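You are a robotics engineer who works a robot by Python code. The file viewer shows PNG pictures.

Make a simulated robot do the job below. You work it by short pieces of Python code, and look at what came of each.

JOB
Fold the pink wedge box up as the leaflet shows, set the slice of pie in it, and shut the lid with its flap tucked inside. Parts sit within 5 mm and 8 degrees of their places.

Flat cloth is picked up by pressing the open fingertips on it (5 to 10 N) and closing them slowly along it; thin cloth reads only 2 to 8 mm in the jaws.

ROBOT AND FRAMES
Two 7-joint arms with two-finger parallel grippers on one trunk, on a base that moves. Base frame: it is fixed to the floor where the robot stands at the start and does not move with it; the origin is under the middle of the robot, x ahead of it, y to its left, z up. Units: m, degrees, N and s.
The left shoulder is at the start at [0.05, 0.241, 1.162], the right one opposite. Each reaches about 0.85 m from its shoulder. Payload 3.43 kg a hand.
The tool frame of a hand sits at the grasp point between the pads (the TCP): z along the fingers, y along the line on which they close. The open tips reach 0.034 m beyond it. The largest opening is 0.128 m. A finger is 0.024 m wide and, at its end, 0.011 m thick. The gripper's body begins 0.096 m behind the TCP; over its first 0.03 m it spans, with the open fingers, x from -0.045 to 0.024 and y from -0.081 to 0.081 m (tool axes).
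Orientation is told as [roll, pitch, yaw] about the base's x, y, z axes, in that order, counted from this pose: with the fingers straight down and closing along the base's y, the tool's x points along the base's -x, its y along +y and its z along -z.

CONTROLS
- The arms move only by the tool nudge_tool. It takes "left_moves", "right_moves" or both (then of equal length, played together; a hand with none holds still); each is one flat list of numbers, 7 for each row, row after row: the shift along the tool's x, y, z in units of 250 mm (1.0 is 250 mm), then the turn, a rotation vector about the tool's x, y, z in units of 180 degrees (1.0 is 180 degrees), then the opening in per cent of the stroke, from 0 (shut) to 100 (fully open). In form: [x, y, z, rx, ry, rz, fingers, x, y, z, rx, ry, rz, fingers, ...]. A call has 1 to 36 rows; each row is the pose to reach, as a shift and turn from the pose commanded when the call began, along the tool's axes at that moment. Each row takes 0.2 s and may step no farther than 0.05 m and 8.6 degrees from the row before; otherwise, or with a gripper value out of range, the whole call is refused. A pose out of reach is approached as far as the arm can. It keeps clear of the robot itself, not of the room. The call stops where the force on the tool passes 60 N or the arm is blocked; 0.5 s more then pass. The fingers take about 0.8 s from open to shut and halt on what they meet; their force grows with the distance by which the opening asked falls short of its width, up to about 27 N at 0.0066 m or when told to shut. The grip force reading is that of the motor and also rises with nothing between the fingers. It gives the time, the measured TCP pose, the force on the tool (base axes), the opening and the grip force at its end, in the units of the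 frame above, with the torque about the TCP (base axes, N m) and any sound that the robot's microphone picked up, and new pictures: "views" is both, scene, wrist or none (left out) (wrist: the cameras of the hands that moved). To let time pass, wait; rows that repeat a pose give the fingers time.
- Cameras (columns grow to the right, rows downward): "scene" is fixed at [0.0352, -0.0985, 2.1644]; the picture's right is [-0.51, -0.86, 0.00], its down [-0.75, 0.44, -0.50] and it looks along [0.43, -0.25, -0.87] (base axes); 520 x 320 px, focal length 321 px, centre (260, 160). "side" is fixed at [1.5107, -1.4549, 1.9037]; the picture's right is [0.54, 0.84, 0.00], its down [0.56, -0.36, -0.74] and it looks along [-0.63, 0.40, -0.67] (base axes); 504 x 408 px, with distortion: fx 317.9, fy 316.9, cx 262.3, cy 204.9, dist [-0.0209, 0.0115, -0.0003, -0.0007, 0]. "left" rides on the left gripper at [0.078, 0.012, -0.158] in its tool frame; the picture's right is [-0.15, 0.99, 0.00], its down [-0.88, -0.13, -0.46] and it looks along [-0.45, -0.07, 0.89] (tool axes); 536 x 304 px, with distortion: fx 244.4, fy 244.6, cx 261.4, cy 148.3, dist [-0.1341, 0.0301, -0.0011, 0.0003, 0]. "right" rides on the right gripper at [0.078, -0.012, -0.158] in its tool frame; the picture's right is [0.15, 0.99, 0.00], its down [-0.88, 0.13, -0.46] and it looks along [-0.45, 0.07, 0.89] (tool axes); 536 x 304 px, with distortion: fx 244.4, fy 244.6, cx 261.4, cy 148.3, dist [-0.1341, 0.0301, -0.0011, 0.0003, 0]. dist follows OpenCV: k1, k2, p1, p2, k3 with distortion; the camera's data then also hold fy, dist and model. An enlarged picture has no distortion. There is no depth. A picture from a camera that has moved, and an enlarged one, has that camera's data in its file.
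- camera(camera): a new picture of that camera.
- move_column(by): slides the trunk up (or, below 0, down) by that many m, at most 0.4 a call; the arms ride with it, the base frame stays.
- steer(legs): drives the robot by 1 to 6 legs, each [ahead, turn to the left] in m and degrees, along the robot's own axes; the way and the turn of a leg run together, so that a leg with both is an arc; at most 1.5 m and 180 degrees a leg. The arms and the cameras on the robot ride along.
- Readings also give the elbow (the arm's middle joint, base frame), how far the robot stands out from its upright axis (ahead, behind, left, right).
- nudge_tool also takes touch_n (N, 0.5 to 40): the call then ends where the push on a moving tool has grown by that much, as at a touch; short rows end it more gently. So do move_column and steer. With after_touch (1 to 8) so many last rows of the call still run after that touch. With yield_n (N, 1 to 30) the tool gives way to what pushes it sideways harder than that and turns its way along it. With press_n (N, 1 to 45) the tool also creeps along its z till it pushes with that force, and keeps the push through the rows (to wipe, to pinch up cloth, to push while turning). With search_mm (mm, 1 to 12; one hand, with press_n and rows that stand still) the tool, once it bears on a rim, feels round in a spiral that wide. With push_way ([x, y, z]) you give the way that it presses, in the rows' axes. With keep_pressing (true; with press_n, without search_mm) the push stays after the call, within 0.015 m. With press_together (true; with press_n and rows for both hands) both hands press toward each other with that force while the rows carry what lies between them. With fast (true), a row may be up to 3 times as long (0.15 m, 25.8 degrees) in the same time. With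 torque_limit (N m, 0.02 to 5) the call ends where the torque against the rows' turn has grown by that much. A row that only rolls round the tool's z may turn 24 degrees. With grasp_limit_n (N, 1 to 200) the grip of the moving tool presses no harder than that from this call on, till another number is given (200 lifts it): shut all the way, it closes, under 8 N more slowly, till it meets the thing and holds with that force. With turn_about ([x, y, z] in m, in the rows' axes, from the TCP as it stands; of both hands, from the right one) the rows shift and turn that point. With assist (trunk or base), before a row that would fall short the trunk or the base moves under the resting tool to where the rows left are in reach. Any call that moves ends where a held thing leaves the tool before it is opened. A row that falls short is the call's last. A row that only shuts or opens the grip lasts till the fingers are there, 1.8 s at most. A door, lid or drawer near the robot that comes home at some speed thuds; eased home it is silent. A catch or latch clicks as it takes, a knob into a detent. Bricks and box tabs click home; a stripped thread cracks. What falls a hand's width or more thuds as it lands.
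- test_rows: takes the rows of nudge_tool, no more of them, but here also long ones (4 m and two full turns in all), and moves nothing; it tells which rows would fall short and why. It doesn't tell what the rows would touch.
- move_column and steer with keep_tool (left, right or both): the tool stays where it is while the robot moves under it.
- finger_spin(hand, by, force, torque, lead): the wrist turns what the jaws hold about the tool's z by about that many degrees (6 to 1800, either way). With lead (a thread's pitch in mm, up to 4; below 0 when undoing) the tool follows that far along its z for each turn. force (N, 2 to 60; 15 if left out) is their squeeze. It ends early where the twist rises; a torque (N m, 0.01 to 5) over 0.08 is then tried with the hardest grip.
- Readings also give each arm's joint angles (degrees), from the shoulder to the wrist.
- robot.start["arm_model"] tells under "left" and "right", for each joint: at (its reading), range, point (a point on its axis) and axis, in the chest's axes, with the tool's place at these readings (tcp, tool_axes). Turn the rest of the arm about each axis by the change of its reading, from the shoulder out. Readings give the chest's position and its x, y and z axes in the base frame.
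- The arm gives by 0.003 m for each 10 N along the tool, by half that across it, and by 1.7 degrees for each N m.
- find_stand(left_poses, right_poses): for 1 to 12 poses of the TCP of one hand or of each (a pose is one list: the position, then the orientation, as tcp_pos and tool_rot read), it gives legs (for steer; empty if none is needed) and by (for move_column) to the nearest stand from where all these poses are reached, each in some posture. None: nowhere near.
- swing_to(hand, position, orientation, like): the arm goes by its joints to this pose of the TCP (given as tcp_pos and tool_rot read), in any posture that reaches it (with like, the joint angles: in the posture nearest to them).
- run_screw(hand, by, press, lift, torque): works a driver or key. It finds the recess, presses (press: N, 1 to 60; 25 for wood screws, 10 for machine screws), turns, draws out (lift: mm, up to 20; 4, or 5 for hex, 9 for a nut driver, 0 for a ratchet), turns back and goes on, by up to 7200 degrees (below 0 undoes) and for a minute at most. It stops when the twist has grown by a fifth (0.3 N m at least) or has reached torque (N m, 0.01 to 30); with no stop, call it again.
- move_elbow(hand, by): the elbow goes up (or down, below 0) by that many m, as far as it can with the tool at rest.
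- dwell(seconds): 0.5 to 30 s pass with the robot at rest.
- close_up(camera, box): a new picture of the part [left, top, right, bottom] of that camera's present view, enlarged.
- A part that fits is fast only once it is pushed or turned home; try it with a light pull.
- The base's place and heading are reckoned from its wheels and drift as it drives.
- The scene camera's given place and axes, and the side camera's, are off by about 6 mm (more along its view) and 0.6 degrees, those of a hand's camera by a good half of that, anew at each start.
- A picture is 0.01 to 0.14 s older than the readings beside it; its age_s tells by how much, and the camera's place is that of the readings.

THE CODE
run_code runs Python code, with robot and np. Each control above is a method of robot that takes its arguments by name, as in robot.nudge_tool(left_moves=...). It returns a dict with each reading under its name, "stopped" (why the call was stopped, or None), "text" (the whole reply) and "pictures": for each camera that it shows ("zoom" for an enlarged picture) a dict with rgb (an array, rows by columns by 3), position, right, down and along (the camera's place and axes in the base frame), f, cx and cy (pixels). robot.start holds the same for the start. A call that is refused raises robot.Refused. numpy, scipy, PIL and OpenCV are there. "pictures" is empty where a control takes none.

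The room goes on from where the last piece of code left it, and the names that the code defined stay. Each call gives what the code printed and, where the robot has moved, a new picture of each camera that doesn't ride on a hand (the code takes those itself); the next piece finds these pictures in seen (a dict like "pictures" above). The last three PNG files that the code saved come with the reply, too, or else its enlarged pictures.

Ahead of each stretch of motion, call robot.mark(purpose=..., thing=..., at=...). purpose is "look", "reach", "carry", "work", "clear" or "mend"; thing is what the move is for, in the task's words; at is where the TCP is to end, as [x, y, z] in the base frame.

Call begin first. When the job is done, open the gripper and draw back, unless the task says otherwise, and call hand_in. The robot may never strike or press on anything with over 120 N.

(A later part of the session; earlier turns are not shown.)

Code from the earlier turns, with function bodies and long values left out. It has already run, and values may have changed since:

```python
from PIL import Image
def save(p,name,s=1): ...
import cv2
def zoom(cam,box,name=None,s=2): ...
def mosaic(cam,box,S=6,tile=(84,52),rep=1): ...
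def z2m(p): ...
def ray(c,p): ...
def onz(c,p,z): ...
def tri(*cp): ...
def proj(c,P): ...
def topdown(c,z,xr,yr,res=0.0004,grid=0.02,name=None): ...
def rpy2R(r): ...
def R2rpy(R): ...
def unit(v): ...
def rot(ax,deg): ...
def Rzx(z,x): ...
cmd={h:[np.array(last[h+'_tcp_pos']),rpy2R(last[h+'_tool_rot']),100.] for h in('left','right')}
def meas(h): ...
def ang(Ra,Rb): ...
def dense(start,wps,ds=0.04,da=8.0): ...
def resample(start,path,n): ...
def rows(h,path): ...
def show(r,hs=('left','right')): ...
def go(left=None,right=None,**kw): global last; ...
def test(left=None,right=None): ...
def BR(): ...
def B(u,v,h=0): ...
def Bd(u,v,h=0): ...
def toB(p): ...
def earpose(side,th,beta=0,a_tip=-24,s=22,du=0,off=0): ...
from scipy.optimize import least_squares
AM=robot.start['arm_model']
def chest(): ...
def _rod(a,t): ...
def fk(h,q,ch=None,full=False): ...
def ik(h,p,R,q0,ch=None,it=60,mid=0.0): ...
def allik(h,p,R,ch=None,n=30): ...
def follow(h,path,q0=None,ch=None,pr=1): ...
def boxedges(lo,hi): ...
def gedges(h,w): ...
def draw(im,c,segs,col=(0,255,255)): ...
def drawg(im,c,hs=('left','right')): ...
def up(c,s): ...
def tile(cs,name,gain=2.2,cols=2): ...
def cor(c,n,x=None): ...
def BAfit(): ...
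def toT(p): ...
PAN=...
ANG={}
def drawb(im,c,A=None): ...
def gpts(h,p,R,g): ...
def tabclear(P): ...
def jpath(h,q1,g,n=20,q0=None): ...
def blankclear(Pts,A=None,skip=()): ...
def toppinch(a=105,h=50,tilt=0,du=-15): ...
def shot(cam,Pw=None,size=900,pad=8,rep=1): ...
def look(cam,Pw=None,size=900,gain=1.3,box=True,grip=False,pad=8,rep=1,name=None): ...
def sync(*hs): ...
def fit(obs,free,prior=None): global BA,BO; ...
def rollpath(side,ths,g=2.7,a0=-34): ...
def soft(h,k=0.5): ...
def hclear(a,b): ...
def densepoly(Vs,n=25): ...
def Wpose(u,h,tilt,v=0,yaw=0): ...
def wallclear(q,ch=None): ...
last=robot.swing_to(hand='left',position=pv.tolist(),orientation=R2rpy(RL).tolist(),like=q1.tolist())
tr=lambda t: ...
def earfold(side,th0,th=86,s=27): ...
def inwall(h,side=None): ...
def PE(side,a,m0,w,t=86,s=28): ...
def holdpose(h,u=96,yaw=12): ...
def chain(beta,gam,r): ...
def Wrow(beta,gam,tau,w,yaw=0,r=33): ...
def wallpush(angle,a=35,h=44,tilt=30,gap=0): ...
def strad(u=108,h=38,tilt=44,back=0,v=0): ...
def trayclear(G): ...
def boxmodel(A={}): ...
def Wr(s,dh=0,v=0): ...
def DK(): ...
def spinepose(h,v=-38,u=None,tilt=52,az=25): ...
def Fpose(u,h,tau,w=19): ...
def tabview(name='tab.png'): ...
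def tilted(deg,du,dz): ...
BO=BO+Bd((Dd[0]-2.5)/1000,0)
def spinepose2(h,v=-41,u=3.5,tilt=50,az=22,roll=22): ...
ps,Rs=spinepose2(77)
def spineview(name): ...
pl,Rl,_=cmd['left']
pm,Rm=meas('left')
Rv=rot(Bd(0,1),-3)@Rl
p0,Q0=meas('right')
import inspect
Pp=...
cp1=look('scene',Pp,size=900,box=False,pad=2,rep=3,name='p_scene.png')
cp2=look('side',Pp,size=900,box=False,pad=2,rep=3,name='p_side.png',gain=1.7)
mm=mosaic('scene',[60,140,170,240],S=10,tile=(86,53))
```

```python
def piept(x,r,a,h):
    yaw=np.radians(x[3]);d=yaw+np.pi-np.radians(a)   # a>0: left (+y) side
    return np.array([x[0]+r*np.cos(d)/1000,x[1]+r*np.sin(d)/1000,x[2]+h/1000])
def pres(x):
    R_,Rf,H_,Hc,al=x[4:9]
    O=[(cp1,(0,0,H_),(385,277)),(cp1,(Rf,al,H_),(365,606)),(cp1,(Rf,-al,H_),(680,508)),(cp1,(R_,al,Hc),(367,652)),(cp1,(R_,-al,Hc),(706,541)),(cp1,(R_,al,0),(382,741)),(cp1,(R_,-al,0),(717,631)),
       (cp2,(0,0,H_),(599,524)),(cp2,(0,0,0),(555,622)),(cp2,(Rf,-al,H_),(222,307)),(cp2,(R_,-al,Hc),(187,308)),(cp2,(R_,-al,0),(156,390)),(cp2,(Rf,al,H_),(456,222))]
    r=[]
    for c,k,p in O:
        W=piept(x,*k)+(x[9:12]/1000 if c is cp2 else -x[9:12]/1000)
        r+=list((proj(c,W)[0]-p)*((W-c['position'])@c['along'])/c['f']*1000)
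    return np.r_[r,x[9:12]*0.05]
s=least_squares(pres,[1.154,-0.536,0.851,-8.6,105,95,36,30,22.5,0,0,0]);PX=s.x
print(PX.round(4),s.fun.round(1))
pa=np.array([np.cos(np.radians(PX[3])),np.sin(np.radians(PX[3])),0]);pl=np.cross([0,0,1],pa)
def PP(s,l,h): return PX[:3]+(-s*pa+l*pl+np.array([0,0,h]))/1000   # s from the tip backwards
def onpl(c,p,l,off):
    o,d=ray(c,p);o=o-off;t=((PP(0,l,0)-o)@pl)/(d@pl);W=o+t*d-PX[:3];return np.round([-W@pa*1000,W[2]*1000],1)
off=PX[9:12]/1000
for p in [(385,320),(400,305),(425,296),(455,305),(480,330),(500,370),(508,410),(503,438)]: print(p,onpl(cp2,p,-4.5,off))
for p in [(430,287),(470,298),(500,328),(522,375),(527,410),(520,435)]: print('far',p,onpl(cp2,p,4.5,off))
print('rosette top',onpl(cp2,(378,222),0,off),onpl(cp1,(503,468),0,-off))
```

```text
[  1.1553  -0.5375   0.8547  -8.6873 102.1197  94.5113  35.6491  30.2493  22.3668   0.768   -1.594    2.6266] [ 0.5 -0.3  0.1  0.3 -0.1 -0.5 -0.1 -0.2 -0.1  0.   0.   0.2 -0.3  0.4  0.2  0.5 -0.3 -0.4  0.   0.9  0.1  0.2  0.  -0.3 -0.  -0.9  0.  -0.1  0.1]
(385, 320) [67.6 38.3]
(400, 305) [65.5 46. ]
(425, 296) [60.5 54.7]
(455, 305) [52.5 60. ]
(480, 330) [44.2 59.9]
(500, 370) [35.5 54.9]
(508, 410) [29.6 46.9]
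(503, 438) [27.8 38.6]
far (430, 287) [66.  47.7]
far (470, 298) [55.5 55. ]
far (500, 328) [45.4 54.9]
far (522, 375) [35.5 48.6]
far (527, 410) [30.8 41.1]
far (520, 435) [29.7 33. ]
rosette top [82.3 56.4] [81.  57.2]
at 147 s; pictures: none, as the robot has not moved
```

```python
print(AM['left']['range'],AM['right']['range']);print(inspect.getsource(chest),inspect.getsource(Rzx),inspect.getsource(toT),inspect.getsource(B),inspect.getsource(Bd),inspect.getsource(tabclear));print(PAN,ANG)
p,R,P,A=fk('left',last['left_joint angles'],None,True);print(P.round(3),np.linalg.norm(P[3]-P[1]),np.linalg.norm(P[5]-P[3]),np.linalg.norm(p-P[5]))
def piepose(tilt=38,s0=50,h0=45.5,back=0):
    t=np.radians(tilt);z=pa*np.sin(t)+np.array([0,0,-np.cos(t)]);return PP(s0,0,h0)-z*(.034+back/1000),Rzx(z,-pa)
for tl in (30,38,45):
    p,R=piepose(tl)
    r=robot.find_stand(left_poses=[list(map(float,p))+list(map(float,R2rpy(R))),list(map(float,p+[0,0,.08]))+list(map(float,R2rpy(R)))]);print(tl,p,R2rpy(R),r['text'])
```

```text
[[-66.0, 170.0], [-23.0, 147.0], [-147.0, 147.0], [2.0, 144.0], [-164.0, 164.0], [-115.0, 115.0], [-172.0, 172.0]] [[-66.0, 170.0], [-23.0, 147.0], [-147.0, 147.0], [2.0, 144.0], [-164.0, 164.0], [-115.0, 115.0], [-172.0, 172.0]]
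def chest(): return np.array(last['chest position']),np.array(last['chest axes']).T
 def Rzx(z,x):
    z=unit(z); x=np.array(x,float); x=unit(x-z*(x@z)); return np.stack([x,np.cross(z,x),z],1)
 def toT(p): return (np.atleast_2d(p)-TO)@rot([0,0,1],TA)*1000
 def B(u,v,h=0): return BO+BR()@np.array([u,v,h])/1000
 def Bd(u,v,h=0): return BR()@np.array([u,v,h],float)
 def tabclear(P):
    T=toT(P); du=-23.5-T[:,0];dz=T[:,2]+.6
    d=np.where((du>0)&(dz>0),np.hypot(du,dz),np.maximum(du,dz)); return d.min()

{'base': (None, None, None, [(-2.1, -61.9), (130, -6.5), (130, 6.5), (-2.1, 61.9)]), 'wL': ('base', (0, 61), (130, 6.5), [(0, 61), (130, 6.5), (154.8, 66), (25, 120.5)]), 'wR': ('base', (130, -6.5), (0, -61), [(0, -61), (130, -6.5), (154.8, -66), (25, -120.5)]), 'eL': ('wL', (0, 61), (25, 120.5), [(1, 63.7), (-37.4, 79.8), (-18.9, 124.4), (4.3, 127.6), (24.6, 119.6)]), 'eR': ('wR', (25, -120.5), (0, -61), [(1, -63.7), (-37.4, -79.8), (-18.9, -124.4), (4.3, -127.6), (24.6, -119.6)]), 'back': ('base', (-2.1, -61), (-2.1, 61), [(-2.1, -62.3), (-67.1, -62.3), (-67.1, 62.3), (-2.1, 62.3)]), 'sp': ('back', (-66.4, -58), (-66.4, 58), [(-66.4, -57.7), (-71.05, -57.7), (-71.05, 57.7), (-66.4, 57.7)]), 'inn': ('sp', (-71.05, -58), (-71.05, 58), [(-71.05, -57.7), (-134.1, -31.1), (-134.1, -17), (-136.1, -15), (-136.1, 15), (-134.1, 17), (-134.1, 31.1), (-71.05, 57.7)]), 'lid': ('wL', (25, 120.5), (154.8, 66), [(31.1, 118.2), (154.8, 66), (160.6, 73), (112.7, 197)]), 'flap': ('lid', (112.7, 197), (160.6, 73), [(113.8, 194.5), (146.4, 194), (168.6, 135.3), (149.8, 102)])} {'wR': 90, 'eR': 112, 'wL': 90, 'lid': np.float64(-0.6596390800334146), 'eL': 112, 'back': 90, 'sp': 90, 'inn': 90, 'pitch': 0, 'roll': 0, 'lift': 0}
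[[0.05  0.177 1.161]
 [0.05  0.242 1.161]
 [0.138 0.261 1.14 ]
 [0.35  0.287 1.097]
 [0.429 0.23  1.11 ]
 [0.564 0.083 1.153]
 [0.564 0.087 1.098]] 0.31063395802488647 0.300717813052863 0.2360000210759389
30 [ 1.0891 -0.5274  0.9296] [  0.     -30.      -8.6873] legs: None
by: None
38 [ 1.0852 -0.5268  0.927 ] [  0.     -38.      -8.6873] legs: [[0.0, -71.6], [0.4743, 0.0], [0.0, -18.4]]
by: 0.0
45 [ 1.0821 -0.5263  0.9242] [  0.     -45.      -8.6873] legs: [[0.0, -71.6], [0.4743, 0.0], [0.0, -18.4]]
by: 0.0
at 147 s; pictures: scene, side
```

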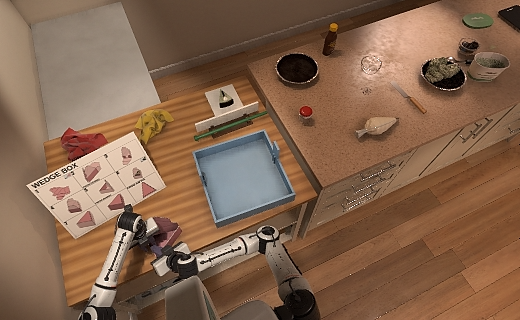

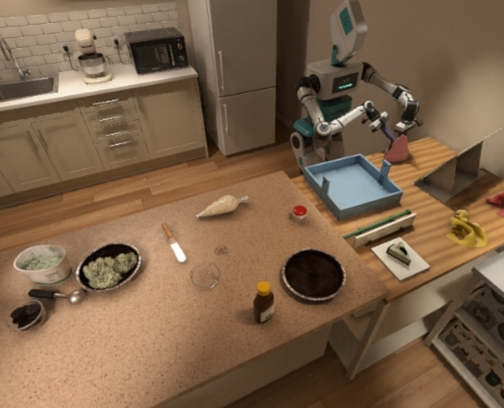

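```python
def CH(x,y,hd,z=1.1614): return np.array([x,y,z]),rot([0,0,1],hd)
def LA(l,f): return {**ANG,'lid':l,'flap':f}
def flapframe(l,f):
    F=boxmodel(LA(l,f))['flap'];c=unit(F[3]-F[0]);d=F[1]-F[0];d=unit(d-c*(d@c));return F[0],c,d
def flappose(l,f,s=32,dep=19,beta=0,back=0,n=0):
    o,c,d=flapframe(l,f);b=np.radians(beta);z=c*np.cos(b)+d*np.sin(b);R=Rzx(z,-d)
    return o+(c*s+d*dep+R[:,1]*n)/1000-z*(.034+back/1000),R
def toR(P):  # right wall coords: along, inside distance, h
    b=toB(P);al=np.radians(22.75);r=b[:,:2]-[0,-61]
    return np.c_[r@[np.cos(al),np.sin(al)],r@[-np.sin(al),np.cos(al)],b[:,2]]
for l in (50,55,58,62,66,70,80,90):
    print(l,[ (f,toR(boxmodel(LA(l,f))['flap'])[[2,1]].round(1).tolist()) for f in (95,105,115)])
for l,f in ((0,0),(20,90),(40,115),(55,115),(62,110),(66,105),(68,105),(70,105)):
    p,R=flappose(l,f);G=gpts('left',p,R,1.2);print(l,f,p,R2rpy(R).round(),blankclear(G,LA(l,f),skip=('flap',)),blankclear(G,LA(l,f),skip=('flap','lid')))
def placepose(tilt=38,utip=114,s0=50,h0=45.5,up=0,back=0,v=0):
    t=np.radians(tilt);z=Bd(np.sin(t),0,-np.cos(t));return B(utip-s0,v,h0+.75+up)-z*(.034+back/1000),Rzx(z,Bd(-1,0,0))
p,R=placepose();print(p,R2rpy(R),[blankclear(gpts('left',*placepose(up=u),g),LA(0,0)) for u in (0,40,80) for g in (8,16)])
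rg=np.array(AM['left']['range'])
def marg(q): return min((q-rg[:,0]).min(),(rg[:,1]-q).min())
LP=[(0,0),(5,30),(10,60),(20,90),(35,110),(50,114),(58,112),(66,105)]
for st in [(0,0,0),(0.03,-0.1,0),(0.03,-0.1,-20),(0.06,-0.2,0),(0.1,-0.1,0),(0.12,-0.05,-15),(0.12,-0.15,0),(0.12,0.05,-20)]:
    ch=CH(*st);print(st)
    for q in allik('left',*placepose(),ch,n=16):
        if q[5]>0: continue
        path=dense(placepose()+(0,),[flappose(0,0,back=45)+(0,)]+[flappose(l,f)+(0,) for l,f in LP])
        qq=q.copy();E=0;mm_=99;wc=999
        for w in path:
            qq,e=ik('left',w[0],w[1],qq,ch,it=16,mid=3);E=max(E,e);mm_=min(mm_,marg(qq));wc=min(wc,wallclear(qq,ch))
        print('  ',q.round(),'->',qq.round(),'E %.3f marg %.0f wall %d'%(E,mm_,wc))
```

```text
Traceback (most recent call last):
  File "code106", line 12, in <module>
    print(l,[ (f,toR(boxmodel(LA(l,f))['flap'])[[2,1]].round(1).tolist()) for f in (95,105,115)])
                 ~~~^^^^^^^^^^^^^^^^^^^^^^^^^^^
  File "code106", line 9, in toR
    b=toB(P);al=np.radians(22.75);r=b[:,:2]-[0,-61]
  File "code10", line 64, in toB
    def toB(p): return BR().T@(np.array(p)-BO)*1000
                       ~~~~~~^^~~~~~~~~~~~~~~~
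ValueError: matmul: Input operand 1 has a mismatch in its core dimension 0, with gufunc signature (n?,k),(k,m?)->(n?,m?) (size 4 is different from 3)
at 147 s; pictures: none, as the robot has not moved
```

```python
def toB(p): return (np.array(p)-BO)@BR()*1000
for l in (50,55,58,62,66,70,80,90):
    print(l,[ (f,toR(boxmodel(LA(l,f))['flap'])[[2,1]].round(1).tolist()) for f in (95,105,115)])
for l,f in ((0,0),(20,90),(40,115),(55,115),(62,110),(66,105),(68,105),(70,105)):
    p,R=flappose(l,f);G=gpts('left',p,R,1.2);print(l,f,p,R2rpy(R).round(),blankclear(G,LA(l,f),skip=('flap',)),blankclear(G,LA(l,f),skip=('flap','lid')))
def placepose(tilt=38,utip=114,s0=50,h0=45.5,up=0,back=0,v=0):
    t=np.radians(tilt);z=Bd(np.sin(t),0,-np.cos(t));return B(utip-s0,v,h0+.75+up)-z*(.034+back/1000),Rzx(z,Bd(-1,0,0))
p,R=placepose();print(p,R2rpy(R),[blankclear(gpts('left',*placepose(up=u),g),LA(0,0)) for u in (0,40,80) for g in (8,16)])
rg=np.array(AM['left']['range'])
def marg(q): return min((q-rg[:,0]).min(),(rg[:,1]-q).min())
LP=[(0,0),(5,30),(10,60),(20,90),(35,110),(50,114),(58,112),(66,105)]
for st in [(0,0,0),(0.03,-0.1,0),(0.03,-0.1,-20),(0.06,-0.2,0),(0.1,-0.1,0),(0.12,-0.05,-15),(0.12,-0.15,0),(0.12,0.05,-20)]:
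    ch=CH(*st);print(st)
    for q in allik('left',*placepose(),ch,n=16):
        path=dense(placepose()+(0,),[flappose(0,0,back=45)+(0,)]+[flappose(l,f)+(0,) for l,f in LP])
        qq=q.copy();E=0;mm_=99;wc=999
        for w in path:
            qq,e=ik('left',w[0],w[1],qq,ch,it=16,mid=3);E=max(E,e);mm_=min(mm_,marg(qq));wc=min(wc,wallclear(qq,ch))
            if E>.01: break
        print('  ',q.round(),'->',qq.round(),'E %.3f marg %.0f wall %d'%(E,mm_,wc))
```

```text
50 [(95, [[80.4, 0.3, 71.7], [25.0, 6.9, 100.4]]), (105, [[80.2, 5.3, 70.1], [24.8, 11.9, 98.8]]), (115, [[80.4, 10.4, 69.3], [25.0, 17.2, 98.0]])]
55 [(95, [[80.1, 0.1, 66.9], [23.0, 5.0, 92.4]]), (105, [[80.0, 5.1, 65.6], [22.9, 10.1, 91.1]]), (115, [[80.2, 10.3, 65.1], [23.1, 15.4, 90.6]])]
58 [(95, [[80.1, 0.0, 64.0], [22.1, 4.0, 87.6]]), (105, [[80.0, 5.1, 62.8], [22.0, 9.2, 86.4]]), (115, [[80.2, 10.3, 62.6], [22.2, 14.5, 86.1]])]
62 [(95, [[80.2, 0.1, 60.1], [21.1, 3.1, 80.9]]), (105, [[80.2, 5.3, 59.2], [21.0, 8.3, 80.1]]), (115, [[80.4, 10.5, 59.2], [21.3, 13.6, 80.0]])]
66 [(95, [[80.5, 0.4, 56.3], [20.4, 2.4, 74.3]]), (105, [[80.5, 5.6, 55.6], [20.4, 7.7, 73.6]]), (115, [[80.8, 10.8, 55.9], [20.7, 13.0, 73.9]])]
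70 [(95, [[81.0, 0.9, 52.5], [20.1, 2.1, 67.5]]), (105, [[81.0, 6.1, 52.1], [20.1, 7.4, 67.1]]), (115, [[81.3, 11.3, 52.6], [20.4, 12.7, 67.7]])]
80 [(95, [[83.1, 3.0, 43.2], [20.8, 2.8, 50.7]]), (105, [[83.1, 8.2, 43.5], [20.8, 8.1, 51.0]]), (115, [[83.2, 13.3, 44.7], [20.9, 13.2, 52.1]])]
90 [(95, [[86.3, 6.1, 34.7], [23.5, 5.5, 34.3]]), (105, [[86.2, 11.3, 35.6], [23.5, 10.7, 35.2]]), (115, [[86.2, 16.2, 37.4], [23.4, 15.7, 37.0]])]
0 0 [0.6096 0.0365 1.0226] [  -0.  -44. -107.] (7.2, 'lid') (84.5, 'wL')
20 90 [0.5626 0.0657 0.9965] [ 44.  20. 163.] (7.1, 'lid') (62.6, 'wR')
40 115 [0.5424 0.0781 0.9695] [ 21.  54. 131.] (1.5, 'lid') (38.8, 'wR')
55 115 [0.529  0.0823 0.9476] [  2.  65. 115.] (1.5, 'lid') (17.5, 'wR')
62 110 [0.5232 0.0829 0.9361] [  1.  70. 116.] (2.7, 'lid') (8.0, 'wR')
66 105 [0.5199 0.0828 0.9293] [  7.  73. 123.] (2.8, 'wR') (2.8, 'wR')
68 105 [0.5192 0.083  0.9259] [  2.  74. 119.] (0.7, 'wR') (0.7, 'wR')
70 105 [0.5185 0.0832 0.9224] [ -3.  76. 114.] (0.8, 'wR') (0.8, 'wR')
[0.5725 0.0505 0.9138] [  0.     -38.     -84.6082] [(13.0, 'wR'), (8.3, 'wR'), (13.0, 'lid'), (8.3, 'lid'), (13.0, 'flap'), (8.3, 'lid')]
(0, 0, 0)
   [ 73.  29. -73.  73. 101. -67. -49.] -> [  95.   -0.  -66.    3.  110. -104.  -96.] E 0.011 marg 1 wall 102
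   [ 101.   26. -121.   73.  -35.   45.  115.] -> [  96.   -0. -104.    3.  -31.  103.   84.] E 0.011 marg 1 wall 106
   [ 51.  12. -26.  73.  64. -94. -52.] -> [  95.   -1.  -32.    3.   76. -105.  -96.] E 0.011 marg 1 wall 172
   [  49.  -18.   16.   73.   16. -114.  -76.] -> [  94.   -1.   -2.    3.   46. -106.  -96.] E 0.011 marg 1 wall 227
(0.03, -0.1, 0)
   [ 66.  44. -64.  82. 102. -73. -54.] -> [  45.   34.  -17.   89.   88.  -97. -171.] E 0.035 marg 1 wall 123
   [ 100.   44. -117.   82.  -42.   51.  112.] -> [ 40.  70. -61. 105. -31.  30. -85.] E 0.000 marg 17 wall 55
   [ 47.  29. -26.  82.  77. -95. -55.] -> [  49.   43.  -31.   89.   98.  -87. -171.] E 0.047 marg 1 wall 124
   [113. -20. 142.  82.  87.  80.  43.] -> [ 108.   -8.  145.  105.  113.  103. -159.] E 0.000 marg 2 wall 321
   [ 112.  -22.  139.   82.  -91.  -83. -137.] -> [ 115.   -9.  146.   54. -109.  -98. -171.] E 0.016 marg 1 wall 323
(0.03, -0.1, -20)
   [ 107.   81. -120.  103.  -58.   52.  121.] -> [  95.  107. -127.  117.   -3.   29. -114.] E 0.000 marg 20 wall 61
   [ 16.  51.   4. 103.  85. -92. -48.] -> [  16.   41.   22.  109.   88. -106. -171.] E 0.035 marg 1 wall 97
   [-36. 134.  -7. 103.  12.  36.  70.] -> [-28.  35.  36. 117. -74.  62. -60.] E 0.000 marg 12 wall 75
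   [107. -11. 120. 103.  97.  95.  28.] -> [ 105.   13.  133.  116.  107.  114. -171.] E 0.003 marg 1 wall 319
   [ 101.  -14.  114.  102.  -78. -101. -151.] -> [ 133.   12.  146.   80. -127.  -87. -171.] E 0.027 marg 1 wall 354
   [ -38.  141.  -12.  103. -152.  -38. -122.] -> [ -33.  142.   -8.   88. -163.  -64. -171.] E 0.022 marg 1 wall 216
(0.06, -0.2, 0)
   [ 54.  54. -47.  85. -78.  82. 117.] -> [  23.   81.  -46.   99.  -16.   45. -100.] E 0.000 marg 1 wall 139
   [  99.   58. -114.   84.  -45.   59.  104.] -> [  48.   83.  -74.   99.   -9.   44. -106.] E 0.000 marg 12 wall 137
   [ 42.  43. -24.  85.  88. -95. -62.] -> [  44.   35.   -2.   88.   87. -114. -171.] E 0.039 marg 1 wall 184
   [-56. 140.  19.  85.  -2.  49.  76.] -> [-65. 146.  40.  46.  -9.  95.  71.] E 0.011 marg 1 wall 232
   [103. -17. 121.  84.  95.  97.  32.] -> [ 110.   13.  144.   99.   94.  101. -163.] E 0.000 marg 1 wall 334
   [ 100.  -19.  117.   84.  -82. -100. -148.] -> [ 117.    2.  146.   56. -119. -103. -171.] E 0.117 marg 1 wall 372
(0.1, -0.1, 0)
   [ 56.  53. -56. 102.  98. -72. -45.] -> [  31.   43.  -13.  108.   95.  -91. -171.] E 0.039 marg 1 wall 81
   [ 49.  49. -46. 102. -87.  78. 135.] -> [  5.  76. -30. 118. -36.  27. -84.] E 0.000 marg 11 wall 39
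   [ 102.   54. -117.  102.  -53.   46.  122.] -> [  38.   82.  -67.  118.  -14.   24. -103.] E 0.000 marg 25 wall 33
   [ 38.  38. -26. 102.  82. -92. -46.] -> [  31.   44.  -13.  108.   95.  -91. -171.] E 0.040 marg 1 wall 91
(0.12, -0.05, -15)
   [ 102.   77. -116.  121.  -72.   44.  143.] -> [ 106.  110. -143.  134.  -17.   16. -108.] E 0.000 marg 4 wall -8
   [ 14.  46.  -4. 121.  80. -90. -34.] -> [  -0.   55.   13.  132.   93.  -78. -171.] E 0.031 marg 1 wall 30
   [-36. 142.  -1. 121.  24.  21.  63.] -> [-37.  32.  28. 134. -82.  53. -56.] E 0.000 marg 3 wall -2
   [124. -20. 142. 121.  94.  78.  21.] -> [ 109.  -11.  133.  134.  111.  114. -171.] E 0.025 marg 1 wall 312
   [ -36.  144.   -2.  121. -149.  -22. -123.] -> [ -30.  146.   -1.   95. -163.  -66. -117.] E 0.014 marg 1 wall 151
   [ 124.  -20.  142.  121.  -86.  -78. -159.] -> [ 137.  -10.  146.   99. -115.  -87. -171.] E 0.030 marg 1 wall 374
(0.12, -0.15, 0)
   [ 101.   64. -116.  104.  -54.   51.  117.] -> [  52.   90.  -85.  116.   -2.   33. -115.] E 0.000 marg 26 wall 78
   [ 37.  51. -30. 104. -87.  85. 130.] -> [   6.   90.  -39.  116.   -3.   33. -115.] E 0.000 marg 5 wall 79
   [ 32.  45. -20. 104.  87. -92. -50.] -> [  24.   45.   -2.  109.   98.  -97. -171.] E 0.055 marg 1 wall 119
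   [-61. 123.  40. 104. 142. -42. -73.] -> [ -65.  114.   61.  102.  140.  -62. -171.] E 0.013 marg 1 wall 99
   [ 118.  -20.  139.  104.  -94.  -83. -156.] -> [ 126.  -10.  146.   79. -117.  -97. -171.] E 0.026 marg 1 wall 399
   [117. -22. 137. 104.  88.  86.  24.] -> [ 105.   -3.  137.  115.  103.  114. -171.] E 0.011 marg 1 wall 305
(0.12, 0.05, -20)
   [ 48.  64. -54. 124.  82. -60. -13.] -> [ 22.  89. -69. 142. -63. -19. -58.] E 0.003 marg 1 wall -88
   [ 20.  38. -14. 124.  68. -90. -21.] -> [ -40.   68.    2.  142.   29.   -9. -159.] E 0.003 marg 1 wall -90
   [  89.   68. -102.  124.  -90.   42.  168.] -> [ 109.  102. -146.  143. -163.    2.   43.] E 0.032 marg 1 wall -97
   [ -41.  146.   11.  124. -144.   -9. -117.] -> [ -30.  146.    7.  101. -163.  -54. -108.] E 0.016 marg 1 wall 79
at 147 s; pictures: none, as the robot has not moved
```

```python
for st in [(0.121,-0.441,-75),(0.125,-0.44,-88),(0.115,-0.52,-80),(0.105,-0.60,-80)]:
    ch=CH(*st);print(st)
    for q in allik('left',*piepose(38),ch,n=24): print('  ',q.round(),'marg %.0f'%marg(q),fk('left',q,ch,True)[2][3].round(2))
def flappose(l,f,s=32,dep=19,beta=0,back=0,n=0,sg=1):
    o,c,d=flapframe(l,f);b=np.radians(beta);z=c*np.cos(b)+d*np.sin(b);R=Rzx(z,-d*sg)
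    return o+(c*s+d*dep+R[:,1]*n)/1000-z*(.034+back/1000),R
for l,f in LP:
    p,R=flappose(l,f,sg=-1);G=gpts('left',p,R,1.2);print(l,f,blankclear(G,LA(l,f),skip=('flap','lid')),tabclear(G))
for st in [(0.03,-0.1,0),(0.03,-0.1,-20),(0.06,-0.2,0),(0.1,-0.1,0),(0.12,-0.15,0)]:
    ch=CH(*st);print(st)
    q,e=ik('left',*placepose(),[66,44,-64,82,102,-73,-54],ch,mid=5)
    q2,e=ik('left',*flappose(0,0,back=45,sg=-1),q+[0,0,0,0,0,0,175],ch,mid=5)
    path=dense(flappose(0,0,back=45,sg=-1)+(0,),[flappose(l,f,sg=-1)+(0,) for l,f in LP])
    print(q.round(),q2.round(),e);follow('left',path,q2,ch,pr=5)
```

```text
(0.121, -0.441, -75)
   [ 17.  71.  19.  43.  39. -63.  17.] marg 41 [ 0.66 -0.4   1.08]
   [ 80.  46.  92.  43. -64. -54. -29.] marg 41 [ 0.65 -0.56  1.12]
   [ 60.  48.  71.  43. -34. -64. -18.] marg 41 [ 0.65 -0.53  1.07]
   [ 100.   49.  115.   43. -100.  -39.  -31.] marg 32 [ 0.65 -0.55  1.19]
   [-36.  97.   8.  43.  97. -40.  29.] marg 30 [ 0.67 -0.39  1.18]
   [ 98.  48. 112.  43.  85.  41. 148.] marg 24 [ 0.65 -0.55  1.18]
   [ 83.  46.  96.  43. 111.  52. 150.] marg 22 [ 0.65 -0.56  1.13]
   [ 101.   88. -116.   43.  -97.   46. -151.] marg 21 [ 0.67 -0.38  1.16]
   [ -36.   97.    6.   43.  -81.   40. -151.] marg 21 [ 0.67 -0.39  1.18]
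   [  65.   88.  -76.   43. -100.   47. -151.] marg 21 [ 0.67 -0.38  1.15]
   [  16.   85.  -17.   43. -109.   51. -153.] marg 19 [ 0.67 -0.37  1.14]
   [-62. 124. -46.  43.  36.  28. 161.] marg 4 [ 0.66 -0.5   1.22]
(0.125, -0.44, -88)
   [ 84.  63. 101.  47. -69. -52. -39.] marg 45 [ 0.66 -0.6   1.14]
   [ 47.  61.  91.  47. -33. -66. -26.] marg 45 [ 0.65 -0.57  1.07]
   [ 11.  62.  82.  47.   1. -71.  -8.] marg 44 [ 0.65 -0.5   1.04]
   [-22.  65.  75.  47.  32. -67.   8.] marg 44 [ 0.66 -0.43  1.05]
   [ 132.   68.  107.   47. -121.  -31.  -36.] marg 38 [ 0.67 -0.55  1.22]
   [ 75.  62.  99.  47. 120.  56. 143.] marg 29 [ 0.65 -0.59  1.12]
   [133.  68. 107.  47.  58.  31. 144.] marg 28 [ 0.67 -0.55  1.22]
   [ -44.  112.  -73.   47. -125.  -30.  -35.] marg 22 [ 0.67 -0.54  1.23]
   [-34. 110. -74.  47.  40.  27. 151.] marg 21 [ 0.67 -0.53  1.23]
   [  68.  107.  -97.   47.  -80.   38. -156.] marg 16 [ 0.67 -0.4   1.19]
   [ -48.   68.   73.   47. -127.   59. -163.] marg 9 [ 0.66 -0.4   1.09]
(0.115, -0.52, -80)
   [-19.  69.  64.  43.  41. -63.   4.] marg 41 [ 0.65 -0.45  1.07]
   [ 11.  64.  71.  43.  12. -69.  -9.] marg 41 [ 0.65 -0.51  1.05]
   [ 47.  60.  85.  43. -27. -67. -28.] marg 41 [ 0.65 -0.58  1.07]
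   [ 83.  61. 101.  43. -66. -54. -42.] marg 41 [ 0.66 -0.61  1.14]
   [ 125.   67.  114.   43. -119.  -34.  -40.] marg 33 [ 0.66 -0.57  1.21]
   [ 77.  61.  98.  43. 120.  57. 140.] marg 32 [ 0.66 -0.61  1.13]
   [128.  68. 115.  43.  56.  33. 141.] marg 31 [ 0.66 -0.56  1.22]
   [-34. 109. -64.  43.  29.  28. 151.] marg 21 [ 0.66 -0.53  1.23]
   [  55.  102.  -88.   43.  -68.   36. -167.] marg 5 [ 0.66 -0.44  1.19]
   [ -43.   73.   64.   43. -120.   56. -169.] marg 3 [ 0.65 -0.43  1.1 ]
(0.105, -0.6, -80)
   [-33.  72.  79.  29.  50. -58. -10.] marg 27 [ 0.64 -0.52  1.1 ]
   [ 83.  76. 109.  29. -75. -52. -43.] marg 27 [ 0.66 -0.61  1.15]
   [ 30.  72.  99.  29. -20. -63. -31.] marg 27 [ 0.65 -0.59  1.09]
   [127.  79. 106.  28.  64.  42. 138.] marg 26 [ 0.66 -0.59  1.18]
   [ 125.   79.  106.   28. -113.  -43.  -42.] marg 26 [ 0.66 -0.59  1.18]
   [ 84.  76. 109.  28. 103.  52. 137.] marg 26 [ 0.66 -0.61  1.15]
   [ -16.  100.  -84.   29. -147.  -37.  -35.] marg 17 [ 0.66 -0.56  1.19]
   [  47.  100. -104.   28.  -24.   36.  163.] marg 9 [ 0.65 -0.52  1.18]
   [ 142.  107. -102.   28. -125.   57.  171.] marg 1 [ 0.64 -0.51  1.1 ]
0 0 (84.5, 'wL') 148.36549353534087
5 30 (80.9, 'wL') 142.11341461020254
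10 60 (75.9, 'wL') 135.56299752321485
20 90 (62.6, 'wR') 120.28423409043496
35 110 (46.0, 'wR') 102.18977017887485
50 114 (24.9, 'wR') 86.39996080874786
58 112 (13.6, 'wR') 66.05225066889372
66 105 (2.8, 'wR') 46.26302388108349
(0.03, -0.1, 0)
[ 66.  44. -64.  82. 102. -73. -54.] [  89.   22.  -63.   33.  112. -106.   92.] 7.851586562180579e-05
0 [  86.   24.  -63.   39.  112. -103.   95.] err 0.0000 elbow [0.37 0.25 1.15]
5 [ 80.  31. -60.  56. 112. -96.  75.] err 0.0000 elbow [0.35 0.29 1.12]
10 [ 75.  37. -57.  67. 111. -91.  45.] err 0.0000 elbow [0.33 0.31 1.1 ]
15 [ 67.  45. -52.  80. 110. -83.  12.] err 0.0000 elbow [0.3  0.35 1.08]
20 [ 54.  53. -45.  93. 109. -70. -19.] err 0.0000 elbow [0.25 0.38 1.06]
25 [ 25.  60. -31. 105. 116. -46. -58.] err 0.0000 elbow [0.16 0.41 1.02]
26 [ 16.  59. -26. 105. 121. -42. -66.] err 0.0000 elbow [0.14 0.4  1.  ]
(0.03, -0.1, -20)
[ 51.  81. -58. 103. 113. -60. -54.] [  73.   62.  -51.   69.  118. -101.  107.] 2.3942084722450466e-05
0 [ 71.  63. -52.  73. 119. -98. 107.] err 0.0000 elbow [0.39 0.31 1.12]
5 [ 64.  68. -49.  83. 120. -89.  83.] err 0.0000 elbow [0.37 0.33 1.12]
10 [ 57.  74. -45.  91. 121. -83.  49.] err 0.0000 elbow [0.35 0.35 1.12]
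15 [ 45.  84. -41. 100. 126. -69.   9.] err 0.0000 elbow [0.3  0.38 1.14]
20 [ 39.  98. -50. 110. 141. -47. -38.] err 0.0000 elbow [0.26 0.4  1.19]
25 [  89.  106. -115.  117.  162.  -30.  -95.] err 0.0000 elbow [0.2  0.42 1.15]
26 [ 111.  112. -137.  117.  160.  -31.  -99.] err 0.0000 elbow [0.17 0.42 1.11]
(0.06, -0.2, 0)
[ 62.  57. -60.  85. 109. -77. -65.] [  87.   35.  -61.   38.  112. -112.   88.] 6.216781819031212e-05
0 [  84.   36.  -61.   45.  114. -109.   90.] err 0.0000 elbow [0.37 0.21 1.14]
5 [  78.   44.  -60.   60.  116. -101.   69.] err 0.0000 elbow [0.34 0.24 1.12]
10 [ 73.  50. -57.  69. 117. -97.  38.] err 0.0000 elbow [0.32 0.27 1.11]
15 [ 64.  58. -51.  80. 117. -88.   2.] err 0.0000 elbow [0.28 0.29 1.1 ]
20 [ 49.  67. -42.  91. 121. -74. -33.] err 0.0000 elbow [0.22 0.32 1.08]
25 [ 14.  76. -26.  99. 143. -50. -82.] err 0.0000 elbow [0.15 0.34 1.09]
26 [  3.  75. -20.  99. 150. -48. -90.] err 0.0000 elbow [0.13 0.34 1.07]
(0.1, -0.1, 0)
[ 61.  54. -63. 102. 101. -68. -46.] [ 81.  39. -60.  68. 118. -99. 109.] 2.8330851391006193e-05
0 [ 79.  39. -60.  71. 117. -96. 109.] err 0.0000 elbow [0.4  0.32 1.12]
5 [ 73.  43. -58.  82. 115. -90.  86.] err 0.0000 elbow [0.38 0.34 1.1 ]
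10 [ 68.  48. -54.  90. 114. -86.  55.] err 0.0000 elbow [0.36 0.36 1.09]
15 [ 59.  55. -48. 100. 112. -78.  19.] err 0.0000 elbow [0.32 0.39 1.08]
20 [ 45.  64. -41. 110. 111. -64. -15.] err 0.0000 elbow [0.26 0.41 1.07]
25 [ 10.  74. -26. 119. 126. -34. -64.] err 0.0000 elbow [0.18 0.44 1.07]
26 [ -2.  71. -19. 118. 135. -31. -76.] err 0.0000 elbow [0.16 0.43 1.06]
(0.12, -0.15, 0)
[ 58.  63. -61. 104. 106. -68. -53.] [  79.   46.  -58.   71.  119. -102.  106.] 3.423441187469456e-05
0 [ 77.  46. -59.  75. 119. -99. 107.] err 0.0000 elbow [0.39 0.3  1.12]
5 [ 71.  51. -56.  85. 118. -92.  83.] err 0.0000 elbow [0.37 0.32 1.11]
10 [ 66.  56. -52.  92. 118. -88.  50.] err 0.0000 elbow [0.34 0.34 1.1 ]
15 [ 56.  64. -46. 101. 117. -80.  13.] err 0.0000 elbow [0.3  0.36 1.09]
20 [ 39.  74. -38. 110. 121. -63. -25.] err 0.0000 elbow [0.24 0.39 1.1 ]
25 [  8.  90. -33. 117. 160. -33. -95.] err 0.0001 elbow [0.19 0.4  1.15]
26 [-29.  81.   2. 116. 159. -34. -99.] err 0.0001 elbow [0.16 0.4  1.11]
at 147 s; pictures: none, as the robot has not moved
```

```python
sync('left','right')
pL,RL,gL=cmd['left'];pR,RR_,gR=cmd['right']
Rp=piepose(38)[1]
Rm1=rot([0,0,1],25)@RL;Rm2=rpy2R([0,-12,-90])
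PL=dense(cmd['left'],[(pL+[0,0.002,0.06],RL,20,2),(pL+[0.0,0.02,0.14],Rm1,22),(np.array([0.62,0.08,1.105]),Rm2,24),(np.array([0.705,0.01,1.11]),Rp,26)],da=8.4)
Rs=strad(100)[1]
PR=dense(cmd['right'],[(pR-RR_[:,2]*0.05,RR_,0,2),(np.array([0.39,-0.10,1.01]),Rs,45,len(PL)-2)])
print(len(PL),len(PR))
for a,b in zip(PL,PR):
    Ga,Gb=gpts('left',*a),gpts('right',*b);print(blankclear(Ga),blankclear(Gb),hclear(Ga,Gb),end=' | ')
print();qa=follow('left',PL,pr=5);follow('right',PR,pr=6);test(left=PL,right=PR)
q=qa
for hd in (-15,-30,-45,-60,-75):
    ch=CH(0,0,hd);q,e=ik('left',PL[-1][0],PL[-1][1],q,ch,mid=3);print(hd,q.round(),e,fk('left',q,ch,True)[2][3].round(2),wallclear(q,ch))
```

```text
24 24
(10.1, 'inn') (21.5, 'wR') 27 | (39.3, 'lid') (44.7, 'wR') 46 | (41.5, 'lid') (49.8, 'wR') 57 | (50.0, 'lid') (55.2, 'wR') 74 | (62.2, 'lid') (60.8, 'wR') 96 | (56.3, 'lid') (66.4, 'wR') 108 | (50.3, 'lid') (72.0, 'wR') 116 | (46.5, 'lid') (77.4, 'wR') 125 | (46.5, 'lid') (82.8, 'wR') 135 | (49.9, 'lid') (88.2, 'wR') 144 | (55.4, 'lid') (93.5, 'wR') 152 | (61.2, 'lid') (98.9, 'wR') 161 | (66.2, 'lid') (104.4, 'wR') 171 | (62.7, 'flap') (109.8, 'wR') 179 | (60.4, 'flap') (115.3, 'wR') 189 | (58.8, 'flap') (120.9, 'wR') 198 | (58.7, 'flap') (126.5, 'wR') 207 | (62.0, 'flap') (132.1, 'wR') 217 | (68.3, 'flap') (137.9, 'wR') 225 | (77.4, 'flap') (143.6, 'wR') 218 | (88.3, 'flap') (149.3, 'wR') 211 | (100.3, 'flap') (155.0, 'wR') 207 | (112.2, 'flap') (160.6, 'wR') 197 | (122.3, 'flap') (166.2, 'wR') 177 | 
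0 [  80.   12.  -67.   64.   69. -107. -128.] err 0.0000 elbow [0.35 0.29 1.12]
5 [  97.   11.  -72.   53.   84. -112. -100.] err 0.0000 elbow [0.36 0.28 1.2 ]
10 [ 102.    3.  -74.   30.   91. -106.  -75.] err 0.0000 elbow [0.35 0.24 1.23]
15 [102.   7. -74.  39.  91. -92. -34.] err 0.0000 elbow [0.35 0.26 1.23]
20 [101.   9. -79.  53.  80. -77.  13.] err 0.0000 elbow [0.35 0.27 1.22]
23 [102.   3. -83.  50.  70. -74.  41.] err 0.0000 elbow [0.35 0.24 1.23]
0 [ 58.  14. -69. 115.  22. -85.  77.] err 0.0000 elbow [ 0.31 -0.3   1.01]
6 [ 61.  31. -67. 127.  39. -73.  61.] err 0.0000 elbow [ 0.29 -0.39  1.04]
12 [ 64.  47. -65. 128.  66. -57.  27.] err 0.0000 elbow [ 0.26 -0.46  1.07]
18 [ 66.  55. -61. 122.  97. -59. -15.] err 0.0000 elbow [ 0.23 -0.49  1.09]
23 [ 66.  56. -58. 116. 112. -72. -40.] err 0.0000 elbow [ 0.23 -0.49  1.1 ]
every row is in reach
-15 [102.  30. -84.  76.  67. -80.  53.] 4.912445658890948e-06 [0.41 0.28 1.22] 173
-30 [104.  54. -85.  94.  66. -87.  58.] 5.671268958809029e-06 [0.45 0.3  1.21] 151
-45 [107.  79. -83. 107.  66. -93.  59.] 8.784204556168813e-06 [0.47 0.3  1.19] 150
-60 [110. 104. -79. 116.  65. -99.  54.] 1.2587937596901983e-05 [0.47 0.28 1.15] 169
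-75 [ 111.  127.  -70.  119.   65. -104.   43.] 1.2927876461225979e-05 [0.45 0.24 1.11] 210
at 147 s; pictures: scene, side
```

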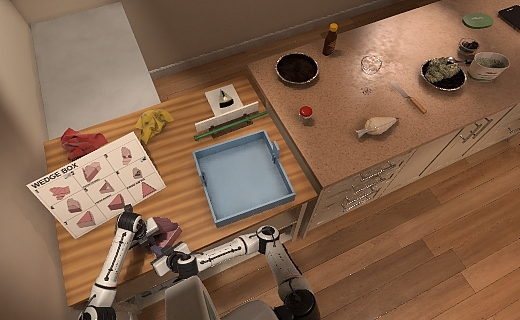

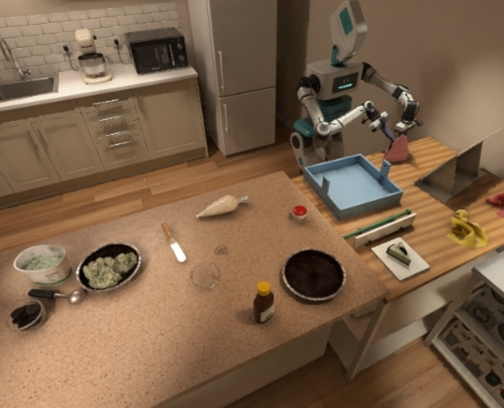

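```python
def Rty(tilt,az,yaw): return rot([np.sin(np.radians(az)),-np.cos(np.radians(az)),0],tilt)@rpy2R([0,0,yaw])
print(ang(Rty(38,PX[3],PX[3]),Rp))
PL=dense(cmd['left'],[(pL+[0,0.002,0.055],RL,20,2),(pL+[0.0,0.02,0.125],Rty(12,-35,-152),22),(np.array([0.62,0.075,1.095]),Rty(28,-30,-85),24),(np.array([0.71,-0.01,1.095]),Rp,26)],da=8.4)
PR=dense(cmd['right'],[(pR-RR_[:,2]*0.05,RR_,0,2),(np.array([0.39,-0.10,1.01]),Rs,45,len(PL)-2)])
c=[(blankclear(gpts('left',*a))[0],hclear(gpts('left',*a),gpts('right',*b))) for a,b in zip(PL,PR)];print(len(PL),c)
follow('left',PL,pr=4)
assert min(x[0] for x in c[1:])>25 and min(x[1] for x in c)>20
robot.mark(purpose='clear',thing='pink wedge box',at=[0.71,-0.01,1.095])
r=go(left=PL,right=PR)
c=robot.camera(camera='left')['pictures']['left'];Image.fromarray(cv2.resize(c['rgb'],None,fx=2,fy=2)).save('l.png')
look('scene');look('side');
```

```text
5.872730556246479e-15
24 [(7.8, 27), (34.5, 46), (39.9, 56), (40.7, 68), (44.7, 82), (52.1, 99), (46.3, 108), (40.0, 116), (37.0, 126), (38.8, 134), (42.3, 142), (45.5, 150), (44.5, 159), (45.0, 169), (47.4, 180), (43.7, 191), (44.9, 193), (49.5, 195), (57.9, 196), (69.3, 193), (82.2, 187), (96.0, 186), (108.8, 175), (118.1, 158)]
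0 [  80.   12.  -67.   64.   69. -107. -128.] err 0.0000 elbow [0.35 0.29 1.12]
4 [  87.   22.  -66.   75.   79. -103. -107.] err 0.0000 elbow [0.34 0.34 1.16]
8 [ 91.  24. -67.  77.  81. -96. -79.] err 0.0000 elbow [0.34 0.35 1.17]
12 [ 93.  23. -68.  76.  79. -89. -49.] err 0.0000 elbow [0.34 0.35 1.18]
16 [ 94.  19. -70.  72.  74. -83. -17.] err 0.0000 elbow [0.35 0.32 1.19]
20 [ 95.   9. -72.  62.  65. -78.  17.] err 0.0000 elbow [0.36 0.27 1.19]
23 [ 96.  -2. -73.  46.  59. -76.  38.] err 0.0000 elbow [0.36 0.21 1.2 ]
t 152.6 stopped: None
  left [0.7089, -0.0117, 1.0948] [-0.2, -37.9, -8.6] F [0.0, 0.0, -0.3] M [-0.04, -0.01, 0.02] w 0.0314 0.0 q [88.9, -5.4, -54.3, 46.0, 41.2, -82.4, 33.2]
  right [0.3877, -0.1009, 1.0087] [-0.1, -44.1, 95.5] F [0.0, -0.9, -0.3] M [-0.02, -0.03, 0.01] w 0.0578 0.1 q [64.5, 56.0, -55.8, 116.5, 110.8, -73.0, -40.2]
  > left joints allow a turn about the tool's z of: [210.0, -150.0]
  > right joints allow a turn about the tool's z of: [220.0, -130.0]
  err left [-1.1 -1.7 -0.2] 0.19
  err right [-2.3 -0.9 -1.3] 0.13
at 153 s; pictures: scene, side, l.png, v_scene.png, v_side.png
```

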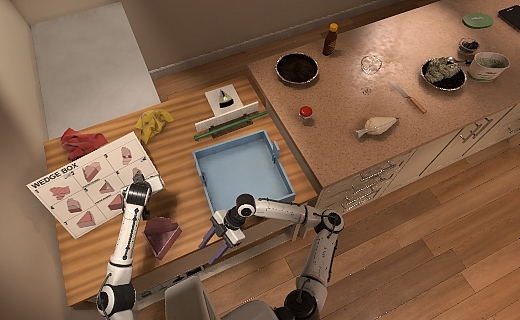

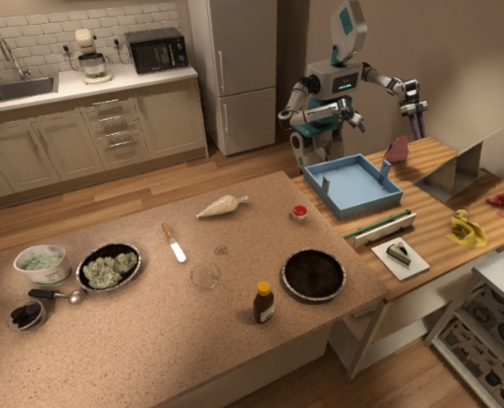

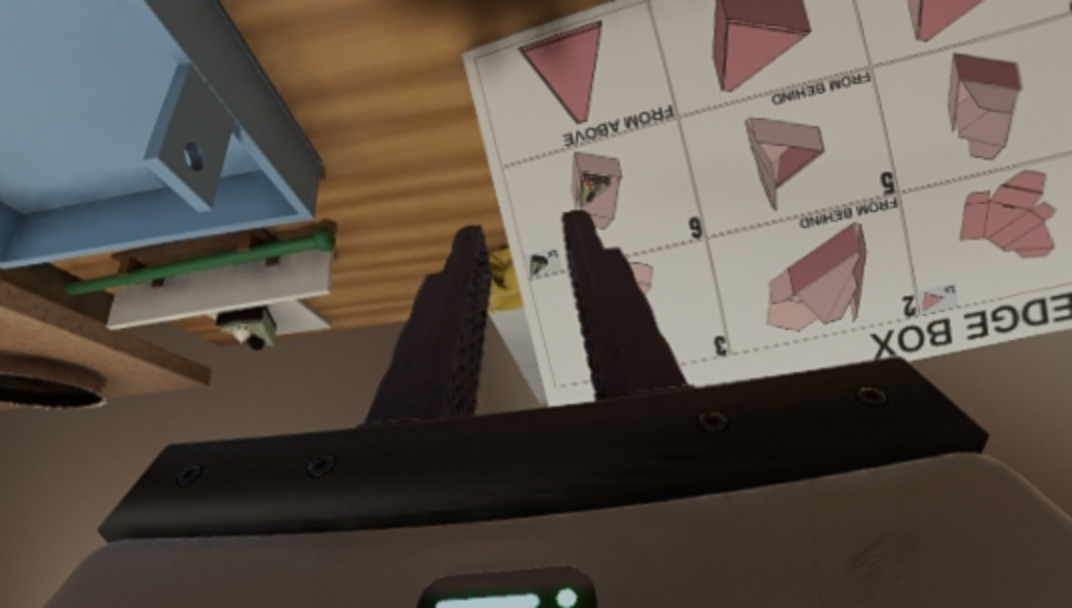

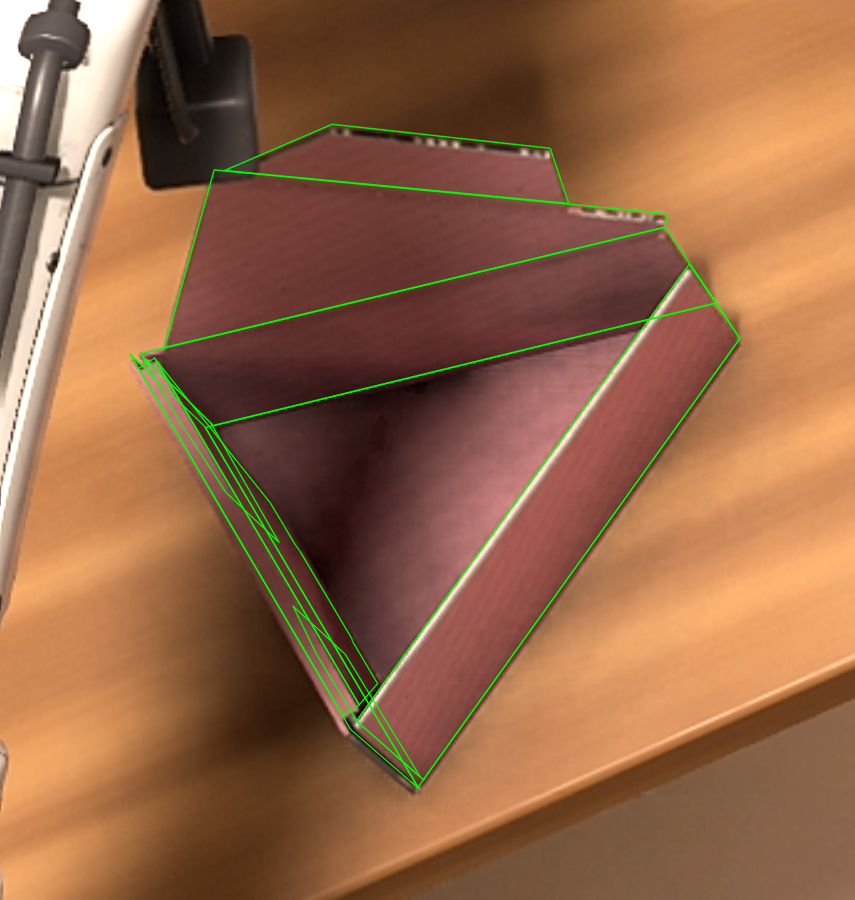

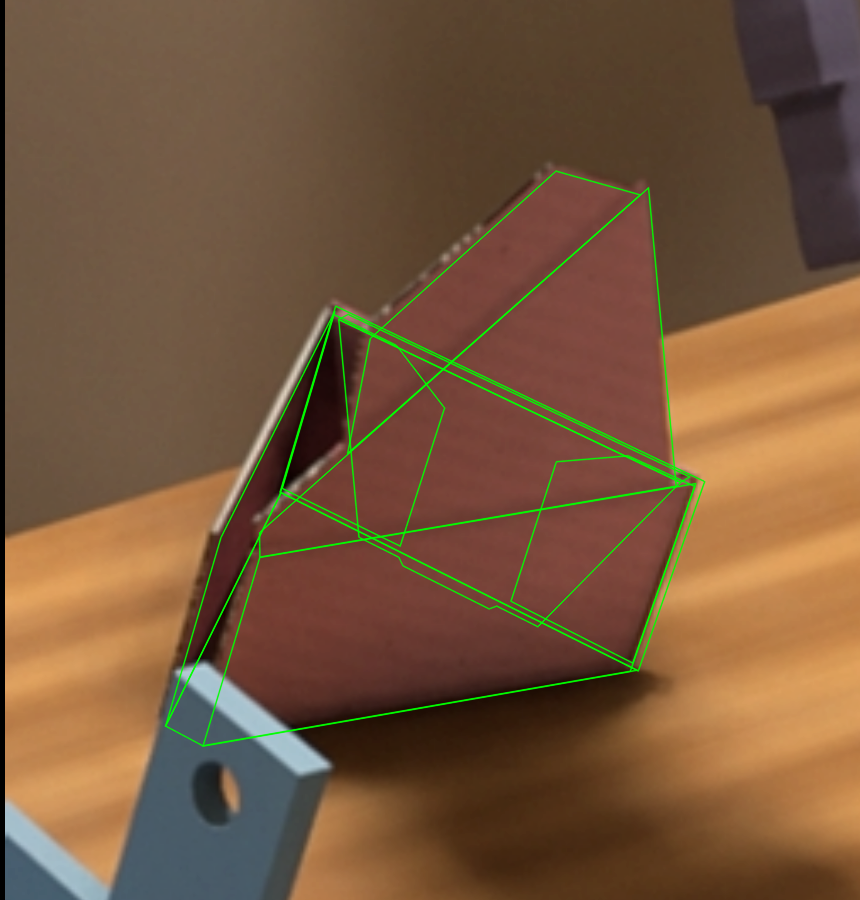

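```python
mm=mosaic('left',[236,50,366,146],S=8,tile=(89,50),rep=2);lf6=mm
Image.fromarray(cv2.convertScaleAbs(mm['rgb'][::-1,::-1],alpha=1.4)).save('leaf6.png')
m2=mosaic('left',[278,70,318,118],S=20,tile=(44,25),rep=3);lf6b=m2
Image.fromarray(cv2.convertScaleAbs(m2['rgb'][::-1,::-1],alpha=1.5)).save('leaf6b.png')
look('right',gain=1.6);
```

```text
at 153 s; pictures: leaf6.png, leaf6b.png, v_right.png
```

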